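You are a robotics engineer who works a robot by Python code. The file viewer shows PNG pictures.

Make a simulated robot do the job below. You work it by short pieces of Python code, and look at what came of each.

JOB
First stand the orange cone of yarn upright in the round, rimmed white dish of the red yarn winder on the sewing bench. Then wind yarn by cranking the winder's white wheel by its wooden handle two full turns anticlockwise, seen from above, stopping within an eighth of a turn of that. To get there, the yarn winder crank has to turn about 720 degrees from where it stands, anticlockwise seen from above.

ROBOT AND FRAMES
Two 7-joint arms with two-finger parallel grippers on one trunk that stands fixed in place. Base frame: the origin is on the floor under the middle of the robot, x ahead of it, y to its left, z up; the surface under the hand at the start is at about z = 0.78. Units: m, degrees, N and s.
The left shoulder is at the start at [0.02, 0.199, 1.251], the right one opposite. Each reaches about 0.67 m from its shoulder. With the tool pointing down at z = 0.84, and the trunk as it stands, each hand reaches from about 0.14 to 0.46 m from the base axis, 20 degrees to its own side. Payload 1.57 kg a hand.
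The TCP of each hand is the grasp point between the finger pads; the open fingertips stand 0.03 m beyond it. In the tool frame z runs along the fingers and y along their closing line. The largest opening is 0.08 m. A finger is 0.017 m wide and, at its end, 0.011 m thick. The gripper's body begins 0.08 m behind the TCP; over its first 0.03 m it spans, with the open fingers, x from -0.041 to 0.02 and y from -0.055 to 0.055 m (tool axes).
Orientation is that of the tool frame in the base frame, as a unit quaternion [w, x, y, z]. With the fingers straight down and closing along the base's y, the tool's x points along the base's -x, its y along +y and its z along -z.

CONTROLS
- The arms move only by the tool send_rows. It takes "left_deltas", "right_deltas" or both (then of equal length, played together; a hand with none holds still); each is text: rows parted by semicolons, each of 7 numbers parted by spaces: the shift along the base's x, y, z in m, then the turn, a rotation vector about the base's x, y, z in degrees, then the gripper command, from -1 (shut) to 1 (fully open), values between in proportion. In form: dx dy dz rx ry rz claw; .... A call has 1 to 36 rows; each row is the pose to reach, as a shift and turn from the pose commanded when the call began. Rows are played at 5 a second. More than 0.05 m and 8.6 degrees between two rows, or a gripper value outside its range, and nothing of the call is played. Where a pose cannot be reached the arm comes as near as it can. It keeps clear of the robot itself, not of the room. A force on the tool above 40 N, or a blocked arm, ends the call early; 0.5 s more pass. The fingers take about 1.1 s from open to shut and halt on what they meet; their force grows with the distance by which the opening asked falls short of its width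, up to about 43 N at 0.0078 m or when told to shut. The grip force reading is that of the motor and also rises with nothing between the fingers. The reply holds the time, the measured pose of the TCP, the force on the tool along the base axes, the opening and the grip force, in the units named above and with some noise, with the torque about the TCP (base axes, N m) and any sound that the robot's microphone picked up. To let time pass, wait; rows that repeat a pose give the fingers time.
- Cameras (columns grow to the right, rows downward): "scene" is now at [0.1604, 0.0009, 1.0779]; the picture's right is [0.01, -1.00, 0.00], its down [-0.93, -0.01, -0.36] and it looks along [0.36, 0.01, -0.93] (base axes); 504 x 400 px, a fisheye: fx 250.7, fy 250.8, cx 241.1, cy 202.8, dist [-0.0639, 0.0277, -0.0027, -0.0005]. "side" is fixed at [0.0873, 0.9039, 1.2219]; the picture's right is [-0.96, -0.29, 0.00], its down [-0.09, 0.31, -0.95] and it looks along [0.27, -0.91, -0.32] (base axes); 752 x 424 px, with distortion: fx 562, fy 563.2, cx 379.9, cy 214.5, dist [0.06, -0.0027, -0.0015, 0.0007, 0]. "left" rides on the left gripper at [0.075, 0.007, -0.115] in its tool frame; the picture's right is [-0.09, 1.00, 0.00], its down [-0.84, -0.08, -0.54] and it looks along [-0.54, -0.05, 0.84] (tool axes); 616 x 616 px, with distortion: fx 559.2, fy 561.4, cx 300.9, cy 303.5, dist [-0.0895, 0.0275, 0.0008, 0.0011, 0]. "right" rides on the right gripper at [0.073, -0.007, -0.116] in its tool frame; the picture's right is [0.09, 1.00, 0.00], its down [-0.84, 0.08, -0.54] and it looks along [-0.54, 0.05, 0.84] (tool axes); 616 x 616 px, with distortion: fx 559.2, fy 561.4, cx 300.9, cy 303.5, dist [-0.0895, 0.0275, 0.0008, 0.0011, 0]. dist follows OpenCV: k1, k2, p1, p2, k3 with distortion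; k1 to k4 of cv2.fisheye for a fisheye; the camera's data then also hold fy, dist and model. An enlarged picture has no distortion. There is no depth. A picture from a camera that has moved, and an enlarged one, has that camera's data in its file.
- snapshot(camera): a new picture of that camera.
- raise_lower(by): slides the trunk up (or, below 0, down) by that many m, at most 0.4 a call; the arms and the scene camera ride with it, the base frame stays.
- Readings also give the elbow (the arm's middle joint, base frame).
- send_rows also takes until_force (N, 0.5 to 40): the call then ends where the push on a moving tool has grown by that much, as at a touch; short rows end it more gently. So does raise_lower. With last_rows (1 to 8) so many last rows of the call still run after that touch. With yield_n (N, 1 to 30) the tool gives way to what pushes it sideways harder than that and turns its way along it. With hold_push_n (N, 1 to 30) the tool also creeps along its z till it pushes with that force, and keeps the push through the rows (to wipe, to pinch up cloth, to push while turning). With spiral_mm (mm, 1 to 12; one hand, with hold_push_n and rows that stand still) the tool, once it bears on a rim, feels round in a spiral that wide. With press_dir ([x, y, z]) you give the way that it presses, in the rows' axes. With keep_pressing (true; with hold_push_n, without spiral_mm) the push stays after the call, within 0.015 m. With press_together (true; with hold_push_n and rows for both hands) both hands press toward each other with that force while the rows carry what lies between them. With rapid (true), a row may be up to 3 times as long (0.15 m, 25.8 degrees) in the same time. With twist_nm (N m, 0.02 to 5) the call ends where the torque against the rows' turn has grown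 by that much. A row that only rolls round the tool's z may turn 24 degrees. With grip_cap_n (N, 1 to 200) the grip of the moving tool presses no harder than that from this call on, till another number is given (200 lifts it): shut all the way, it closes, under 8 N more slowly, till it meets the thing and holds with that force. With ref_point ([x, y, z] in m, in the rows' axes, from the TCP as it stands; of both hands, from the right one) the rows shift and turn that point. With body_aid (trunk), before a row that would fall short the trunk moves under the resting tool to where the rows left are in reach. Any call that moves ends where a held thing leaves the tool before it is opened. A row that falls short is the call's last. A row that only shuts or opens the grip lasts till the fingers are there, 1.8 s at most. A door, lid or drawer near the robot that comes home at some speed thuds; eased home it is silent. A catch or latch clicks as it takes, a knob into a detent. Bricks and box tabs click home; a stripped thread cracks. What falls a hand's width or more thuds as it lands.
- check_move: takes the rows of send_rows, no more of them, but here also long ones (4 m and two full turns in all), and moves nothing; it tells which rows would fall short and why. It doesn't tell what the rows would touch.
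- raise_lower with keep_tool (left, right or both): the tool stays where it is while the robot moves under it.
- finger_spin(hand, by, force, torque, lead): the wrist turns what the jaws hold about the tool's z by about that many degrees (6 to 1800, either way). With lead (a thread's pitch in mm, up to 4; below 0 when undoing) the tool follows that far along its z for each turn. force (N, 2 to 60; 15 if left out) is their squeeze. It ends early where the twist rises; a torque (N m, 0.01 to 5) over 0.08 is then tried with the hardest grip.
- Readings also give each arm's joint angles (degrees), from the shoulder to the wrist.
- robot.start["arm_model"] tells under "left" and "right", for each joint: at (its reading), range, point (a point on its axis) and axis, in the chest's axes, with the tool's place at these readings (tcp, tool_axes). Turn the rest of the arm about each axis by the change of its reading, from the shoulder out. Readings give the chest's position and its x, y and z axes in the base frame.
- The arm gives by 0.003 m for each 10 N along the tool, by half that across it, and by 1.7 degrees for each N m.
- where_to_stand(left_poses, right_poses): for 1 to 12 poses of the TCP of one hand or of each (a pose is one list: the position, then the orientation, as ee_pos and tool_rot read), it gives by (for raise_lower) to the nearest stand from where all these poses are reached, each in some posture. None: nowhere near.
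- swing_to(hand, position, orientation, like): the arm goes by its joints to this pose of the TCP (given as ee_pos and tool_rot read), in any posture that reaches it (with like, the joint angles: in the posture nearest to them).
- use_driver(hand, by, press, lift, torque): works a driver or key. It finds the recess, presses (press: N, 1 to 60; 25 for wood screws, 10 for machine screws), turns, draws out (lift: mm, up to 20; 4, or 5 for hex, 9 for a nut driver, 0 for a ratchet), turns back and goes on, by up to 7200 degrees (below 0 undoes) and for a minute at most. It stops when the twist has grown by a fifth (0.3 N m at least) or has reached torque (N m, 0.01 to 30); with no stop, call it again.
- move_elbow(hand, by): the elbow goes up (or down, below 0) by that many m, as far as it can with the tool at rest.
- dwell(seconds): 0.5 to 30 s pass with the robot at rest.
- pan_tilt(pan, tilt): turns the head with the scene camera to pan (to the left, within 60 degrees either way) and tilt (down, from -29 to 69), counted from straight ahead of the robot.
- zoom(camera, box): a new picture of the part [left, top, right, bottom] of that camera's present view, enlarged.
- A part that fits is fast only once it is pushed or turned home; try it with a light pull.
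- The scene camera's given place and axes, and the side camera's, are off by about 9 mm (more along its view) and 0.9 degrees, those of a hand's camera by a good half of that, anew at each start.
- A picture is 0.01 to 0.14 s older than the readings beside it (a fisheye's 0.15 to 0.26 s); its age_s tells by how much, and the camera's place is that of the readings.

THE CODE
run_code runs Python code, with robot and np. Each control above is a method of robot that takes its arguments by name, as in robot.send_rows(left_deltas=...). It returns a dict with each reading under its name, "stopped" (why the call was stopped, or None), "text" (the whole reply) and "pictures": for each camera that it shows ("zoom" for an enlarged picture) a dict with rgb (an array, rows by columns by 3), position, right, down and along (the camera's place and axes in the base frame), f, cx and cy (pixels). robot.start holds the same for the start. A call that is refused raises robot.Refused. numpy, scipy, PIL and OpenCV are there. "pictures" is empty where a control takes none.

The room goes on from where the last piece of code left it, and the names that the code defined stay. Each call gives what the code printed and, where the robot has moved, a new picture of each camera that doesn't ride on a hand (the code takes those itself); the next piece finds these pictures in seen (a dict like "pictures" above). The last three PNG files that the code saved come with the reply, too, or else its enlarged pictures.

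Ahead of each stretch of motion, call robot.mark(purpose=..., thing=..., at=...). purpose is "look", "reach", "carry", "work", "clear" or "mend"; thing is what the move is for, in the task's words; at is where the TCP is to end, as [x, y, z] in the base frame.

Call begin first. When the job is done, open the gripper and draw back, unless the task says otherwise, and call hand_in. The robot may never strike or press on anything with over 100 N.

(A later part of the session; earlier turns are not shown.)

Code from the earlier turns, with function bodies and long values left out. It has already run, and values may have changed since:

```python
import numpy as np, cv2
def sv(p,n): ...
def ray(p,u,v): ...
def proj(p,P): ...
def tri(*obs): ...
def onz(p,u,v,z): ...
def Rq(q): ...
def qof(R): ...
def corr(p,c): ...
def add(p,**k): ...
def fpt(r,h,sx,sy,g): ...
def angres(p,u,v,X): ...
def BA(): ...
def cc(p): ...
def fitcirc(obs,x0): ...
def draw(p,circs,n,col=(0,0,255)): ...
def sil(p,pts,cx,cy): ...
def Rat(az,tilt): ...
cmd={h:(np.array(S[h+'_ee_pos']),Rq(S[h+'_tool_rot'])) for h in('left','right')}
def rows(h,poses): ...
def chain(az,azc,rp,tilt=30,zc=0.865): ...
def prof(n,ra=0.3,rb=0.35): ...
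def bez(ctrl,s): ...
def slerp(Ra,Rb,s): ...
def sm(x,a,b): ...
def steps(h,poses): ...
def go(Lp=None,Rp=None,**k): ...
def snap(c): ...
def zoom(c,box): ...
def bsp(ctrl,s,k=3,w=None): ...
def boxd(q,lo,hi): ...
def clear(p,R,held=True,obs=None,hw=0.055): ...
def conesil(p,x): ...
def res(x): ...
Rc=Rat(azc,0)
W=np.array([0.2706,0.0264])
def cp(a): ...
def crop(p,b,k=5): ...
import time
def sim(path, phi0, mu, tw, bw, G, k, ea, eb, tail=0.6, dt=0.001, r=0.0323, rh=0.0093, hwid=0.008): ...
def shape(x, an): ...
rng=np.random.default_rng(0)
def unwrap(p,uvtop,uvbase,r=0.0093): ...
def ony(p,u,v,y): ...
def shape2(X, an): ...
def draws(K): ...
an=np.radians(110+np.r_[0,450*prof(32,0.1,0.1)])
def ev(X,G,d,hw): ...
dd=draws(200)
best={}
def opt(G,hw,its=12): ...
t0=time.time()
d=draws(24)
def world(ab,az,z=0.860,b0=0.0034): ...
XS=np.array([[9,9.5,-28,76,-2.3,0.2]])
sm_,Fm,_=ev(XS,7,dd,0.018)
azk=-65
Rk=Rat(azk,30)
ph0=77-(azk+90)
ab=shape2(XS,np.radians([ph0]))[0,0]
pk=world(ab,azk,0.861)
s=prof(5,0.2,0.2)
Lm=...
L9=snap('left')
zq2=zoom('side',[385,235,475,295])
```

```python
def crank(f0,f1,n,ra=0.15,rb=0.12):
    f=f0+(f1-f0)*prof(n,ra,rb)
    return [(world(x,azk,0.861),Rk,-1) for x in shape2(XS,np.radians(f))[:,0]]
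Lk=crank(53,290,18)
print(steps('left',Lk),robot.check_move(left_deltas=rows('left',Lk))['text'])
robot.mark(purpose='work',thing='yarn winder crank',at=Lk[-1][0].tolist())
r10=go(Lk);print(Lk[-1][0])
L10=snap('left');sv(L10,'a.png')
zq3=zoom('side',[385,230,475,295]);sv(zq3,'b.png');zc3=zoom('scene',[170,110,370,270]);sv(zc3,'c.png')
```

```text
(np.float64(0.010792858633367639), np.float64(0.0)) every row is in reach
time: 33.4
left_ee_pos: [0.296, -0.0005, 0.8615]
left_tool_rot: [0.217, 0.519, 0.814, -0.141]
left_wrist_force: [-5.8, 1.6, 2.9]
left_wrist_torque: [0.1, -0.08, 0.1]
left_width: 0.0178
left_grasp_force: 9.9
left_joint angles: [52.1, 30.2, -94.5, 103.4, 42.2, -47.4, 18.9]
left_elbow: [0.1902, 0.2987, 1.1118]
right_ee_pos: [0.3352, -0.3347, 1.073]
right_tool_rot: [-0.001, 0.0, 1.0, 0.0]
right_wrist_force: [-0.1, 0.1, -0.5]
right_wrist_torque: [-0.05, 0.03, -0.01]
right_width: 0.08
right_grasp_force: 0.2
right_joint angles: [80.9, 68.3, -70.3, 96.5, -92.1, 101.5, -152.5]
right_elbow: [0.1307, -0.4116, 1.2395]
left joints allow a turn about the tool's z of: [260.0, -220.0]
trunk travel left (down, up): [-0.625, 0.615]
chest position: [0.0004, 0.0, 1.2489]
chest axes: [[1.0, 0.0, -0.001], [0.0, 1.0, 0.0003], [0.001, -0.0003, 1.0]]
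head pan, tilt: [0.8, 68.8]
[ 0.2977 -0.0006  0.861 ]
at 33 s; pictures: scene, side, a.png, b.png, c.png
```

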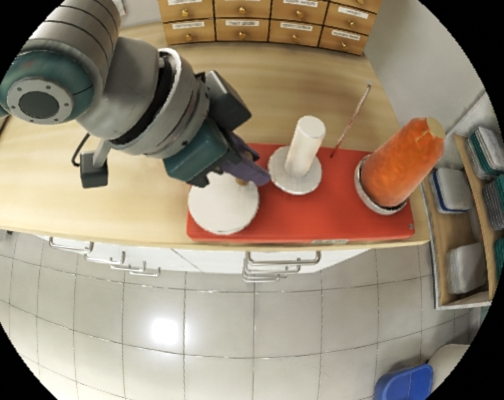

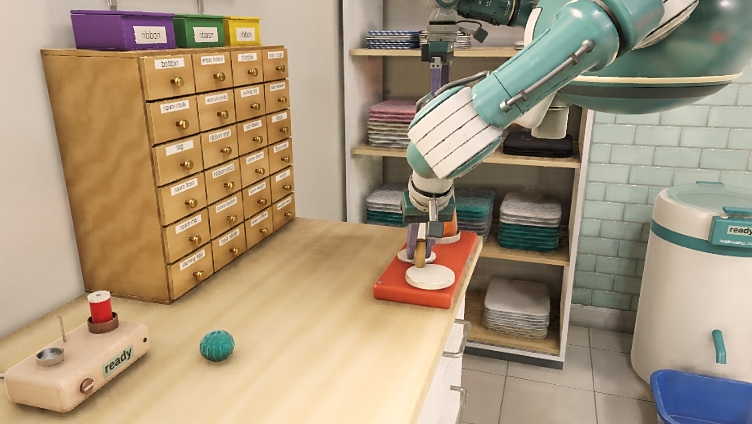

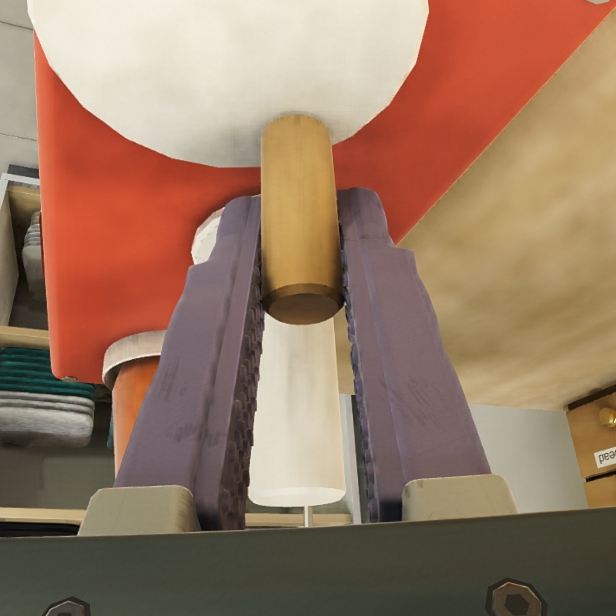

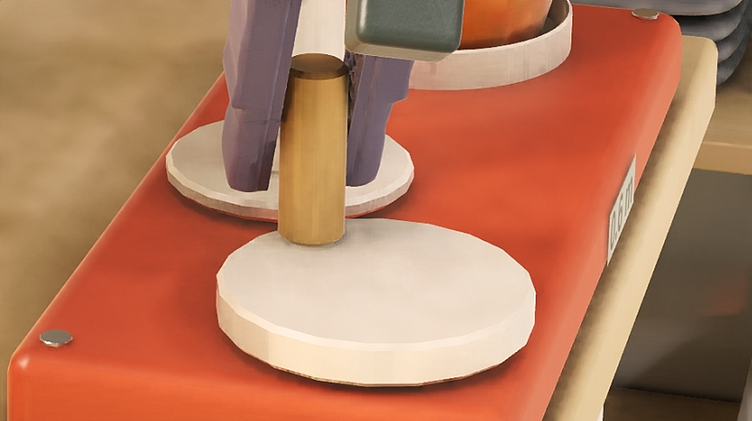

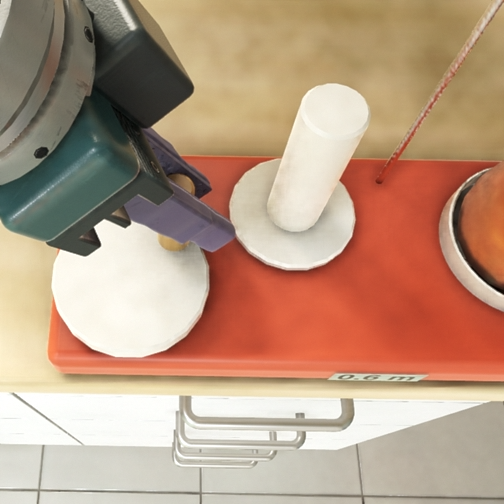

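```python
X=onz(cc(zq3),311,234,0.8222);print(X,np.degrees(np.arctan2(X[1]-0.0262,X[0]-0.270)))
Lk=crank(290,611,24,0.1,0.15)
ck=robot.check_move(left_deltas=rows('left',Lk))['text'];print(steps('left',Lk),ck)
assert 'every row' in ck
robot.mark(purpose='work',thing='yarn winder crank',at=Lk[-1][0].tolist())
r11=go(Lk);print(Lk[-1][0])
L11=snap('left');sv(L11,'a.png')
zq4=zoom('side',[365,228,490,312]);sv(zq4,'b.png');zc4=zoom('scene',[170,110,370,270]);sv(zc4,'c.png')
```

```text
[0.2927 0.0041 0.8222] -44.23811681494332
(np.float64(0.010875535598258247), np.float64(0.0)) every row is in reach
time: 38.5
left_ee_pos: [0.2761, -0.0074, 0.8613]
left_tool_rot: [0.217, 0.519, 0.815, -0.138]
left_wrist_force: [-1.8, 5.0, 1.3]
left_wrist_torque: [-0.03, 0.1, -0.01]
left_width: 0.0175
left_grasp_force: 8.3
left_joint angles: [49.3, 29.8, -94.0, 106.6, 37.2, -50.4, 22.6]
left_elbow: [0.1849, 0.2952, 1.107]
right_ee_pos: [0.3345, -0.3339, 1.0724]
right_tool_rot: [0.0, 0.0, 1.0, 0.001]
right_wrist_force: [0.3, 0.6, 0.3]
right_wrist_torque: [-0.03, 0.03, -0.02]
right_width: 0.08
right_grasp_force: 0.0
right_joint angles: [80.7, 68.3, -70.3, 96.6, -92.2, 101.4, -152.5]
right_elbow: [0.1283, -0.4127, 1.2414]
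left joints allow a turn about the tool's z of: [270.0, -220.0]
trunk travel left (down, up): [-0.625, 0.615]
chest position: [-0.0001, -0.0005, 1.2494]
chest axes: [[1.0, 0.0, -0.0003], [0.0, 1.0, 0.001], [0.0003, -0.001, 1.0]]
head pan, tilt: [0.8, 68.8]
[ 0.2781 -0.0093  0.861 ]
at 39 s; pictures: scene, side, a.png, b.png, c.png
```

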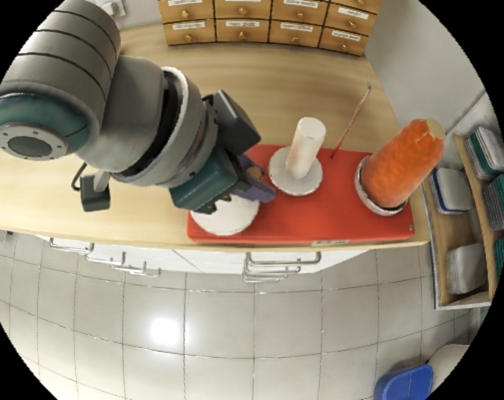

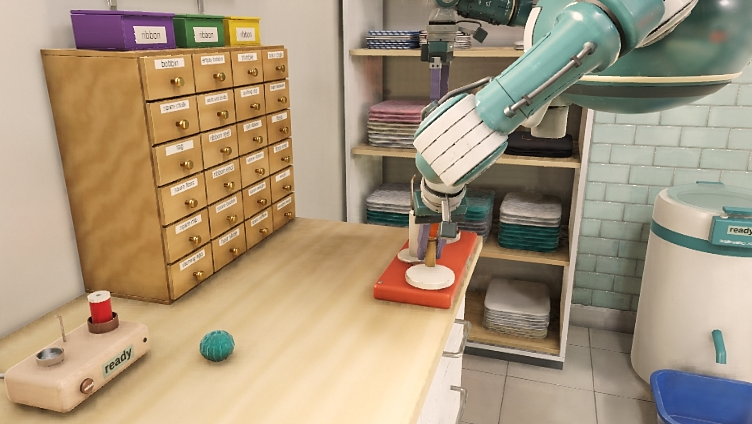

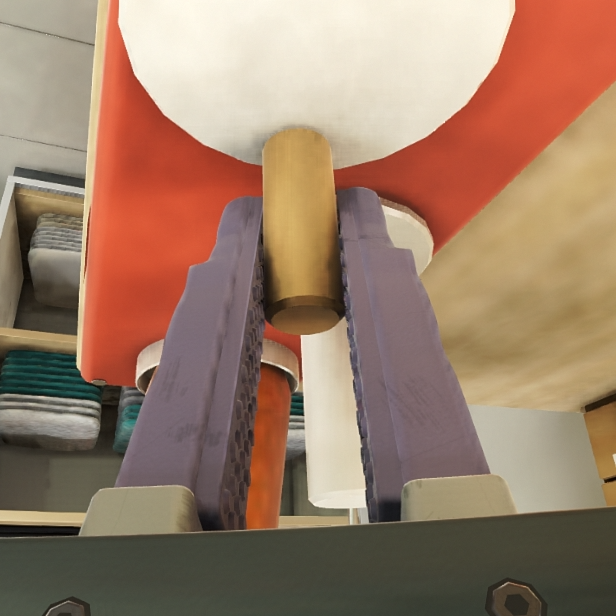

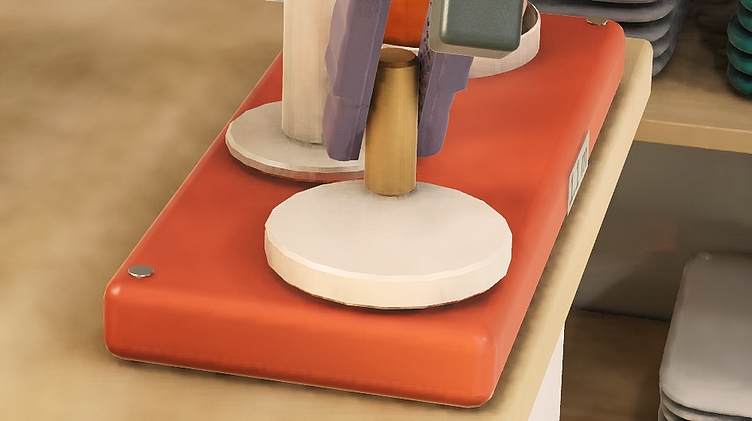

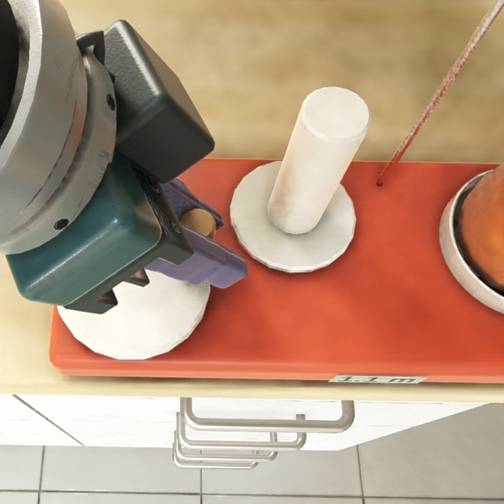

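```python
p0=cmd['left'][0].copy();pe=np.array([0.295,0.06,1.0])
Lc=[(p0,Rk,0.1)]+[(p,Rk,min(1,0.1+0.2*(i+1))) for i,p in enumerate(bez([p0,p0+[-0.008,0.018,0.07],pe],prof(7)))]
ck=robot.check_move(left_deltas=rows('left',Lc))['text'];print(steps('left',Lc),ck,np.min([clear(p,R,False) for p,R,g in Lc],0))
assert 'every row' in ck
robot.mark(purpose='clear',thing="wooden handle of the winder's white wheel",at=pe.tolist())
r12=go(Lc)
zq5=zoom('side',[350,160,510,320]);sv(zq5,'a.png');zc5=zoom('scene',[180,155,275,245]);sv(zc5,'b.png');sv(zoom('scene',[260,90,460,270]),'c.png')
```

```text
(np.float64(0.029580311852124473), np.float64(0.0)) every row is in reach [0.982  0.0245 0.0705 0.1484]
time: 41.8
left_ee_pos: [0.2955, 0.0598, 1.0017]
left_tool_rot: [0.218, 0.519, 0.815, -0.137]
left_wrist_force: [-0.1, 0.1, -0.1]
left_wrist_torque: [-0.05, -0.02, 0.01]
left_width: 0.0798
left_grasp_force: 0.0
left_joint angles: [67.2, 50.4, -82.6, 129.9, 64.6, -62.3, 15.3]
left_elbow: [0.1809, 0.368, 1.1855]
right_ee_pos: [0.3353, -0.3352, 1.0745]
right_tool_rot: [0.0, 0.0, 1.0, 0.0]
right_wrist_force: [0.7, 0.4, -0.4]
right_wrist_torque: [-0.01, -0.05, 0.0]
right_width: 0.08
right_grasp_force: 0.0
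right_joint angles: [80.7, 68.3, -70.3, 96.6, -92.1, 101.3, -152.6]
right_elbow: [0.1283, -0.4127, 1.2414]
left joints allow a turn about the tool's z of: [190.0, -190.0]
trunk travel left (down, up): [-0.625, 0.615]
chest position: [0.0, 0.0008, 1.2496]
chest axes: [[1.0, 0.0, 0.0], [0.0, 1.0, 0.0001], [0.0, -0.0001, 1.0]]
head pan, tilt: [0.8, 68.8]
at 42 s; pictures: scene, side, a.png, b.png, c.png
```

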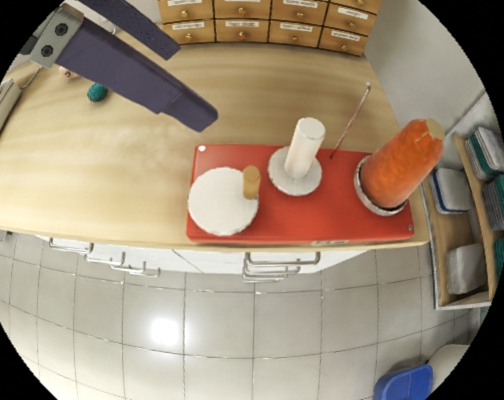

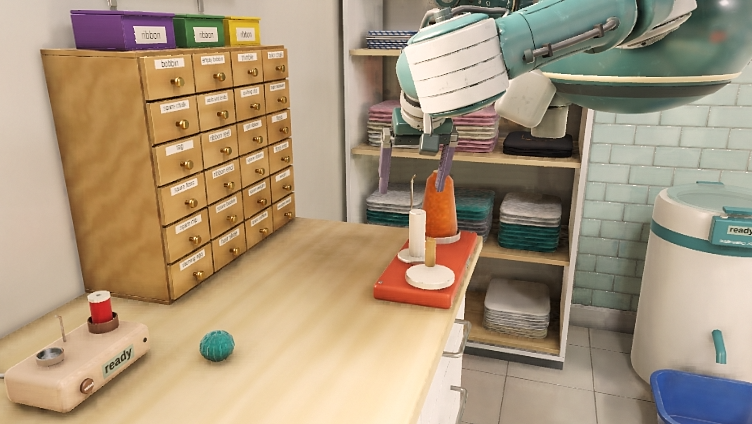

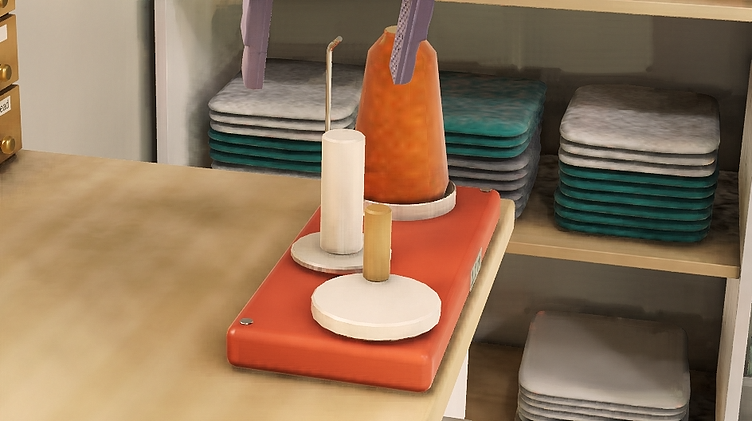

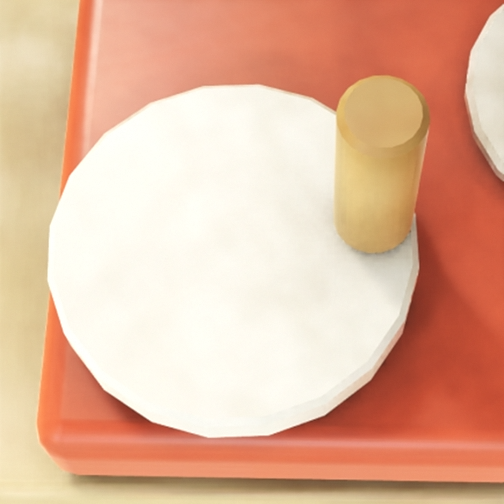

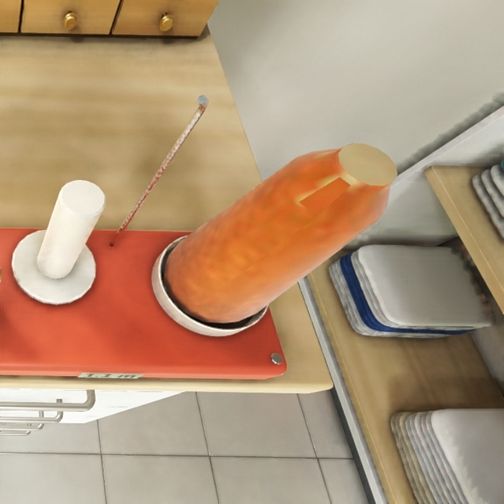

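Request:
hand_in()

```text
Handed in.
```

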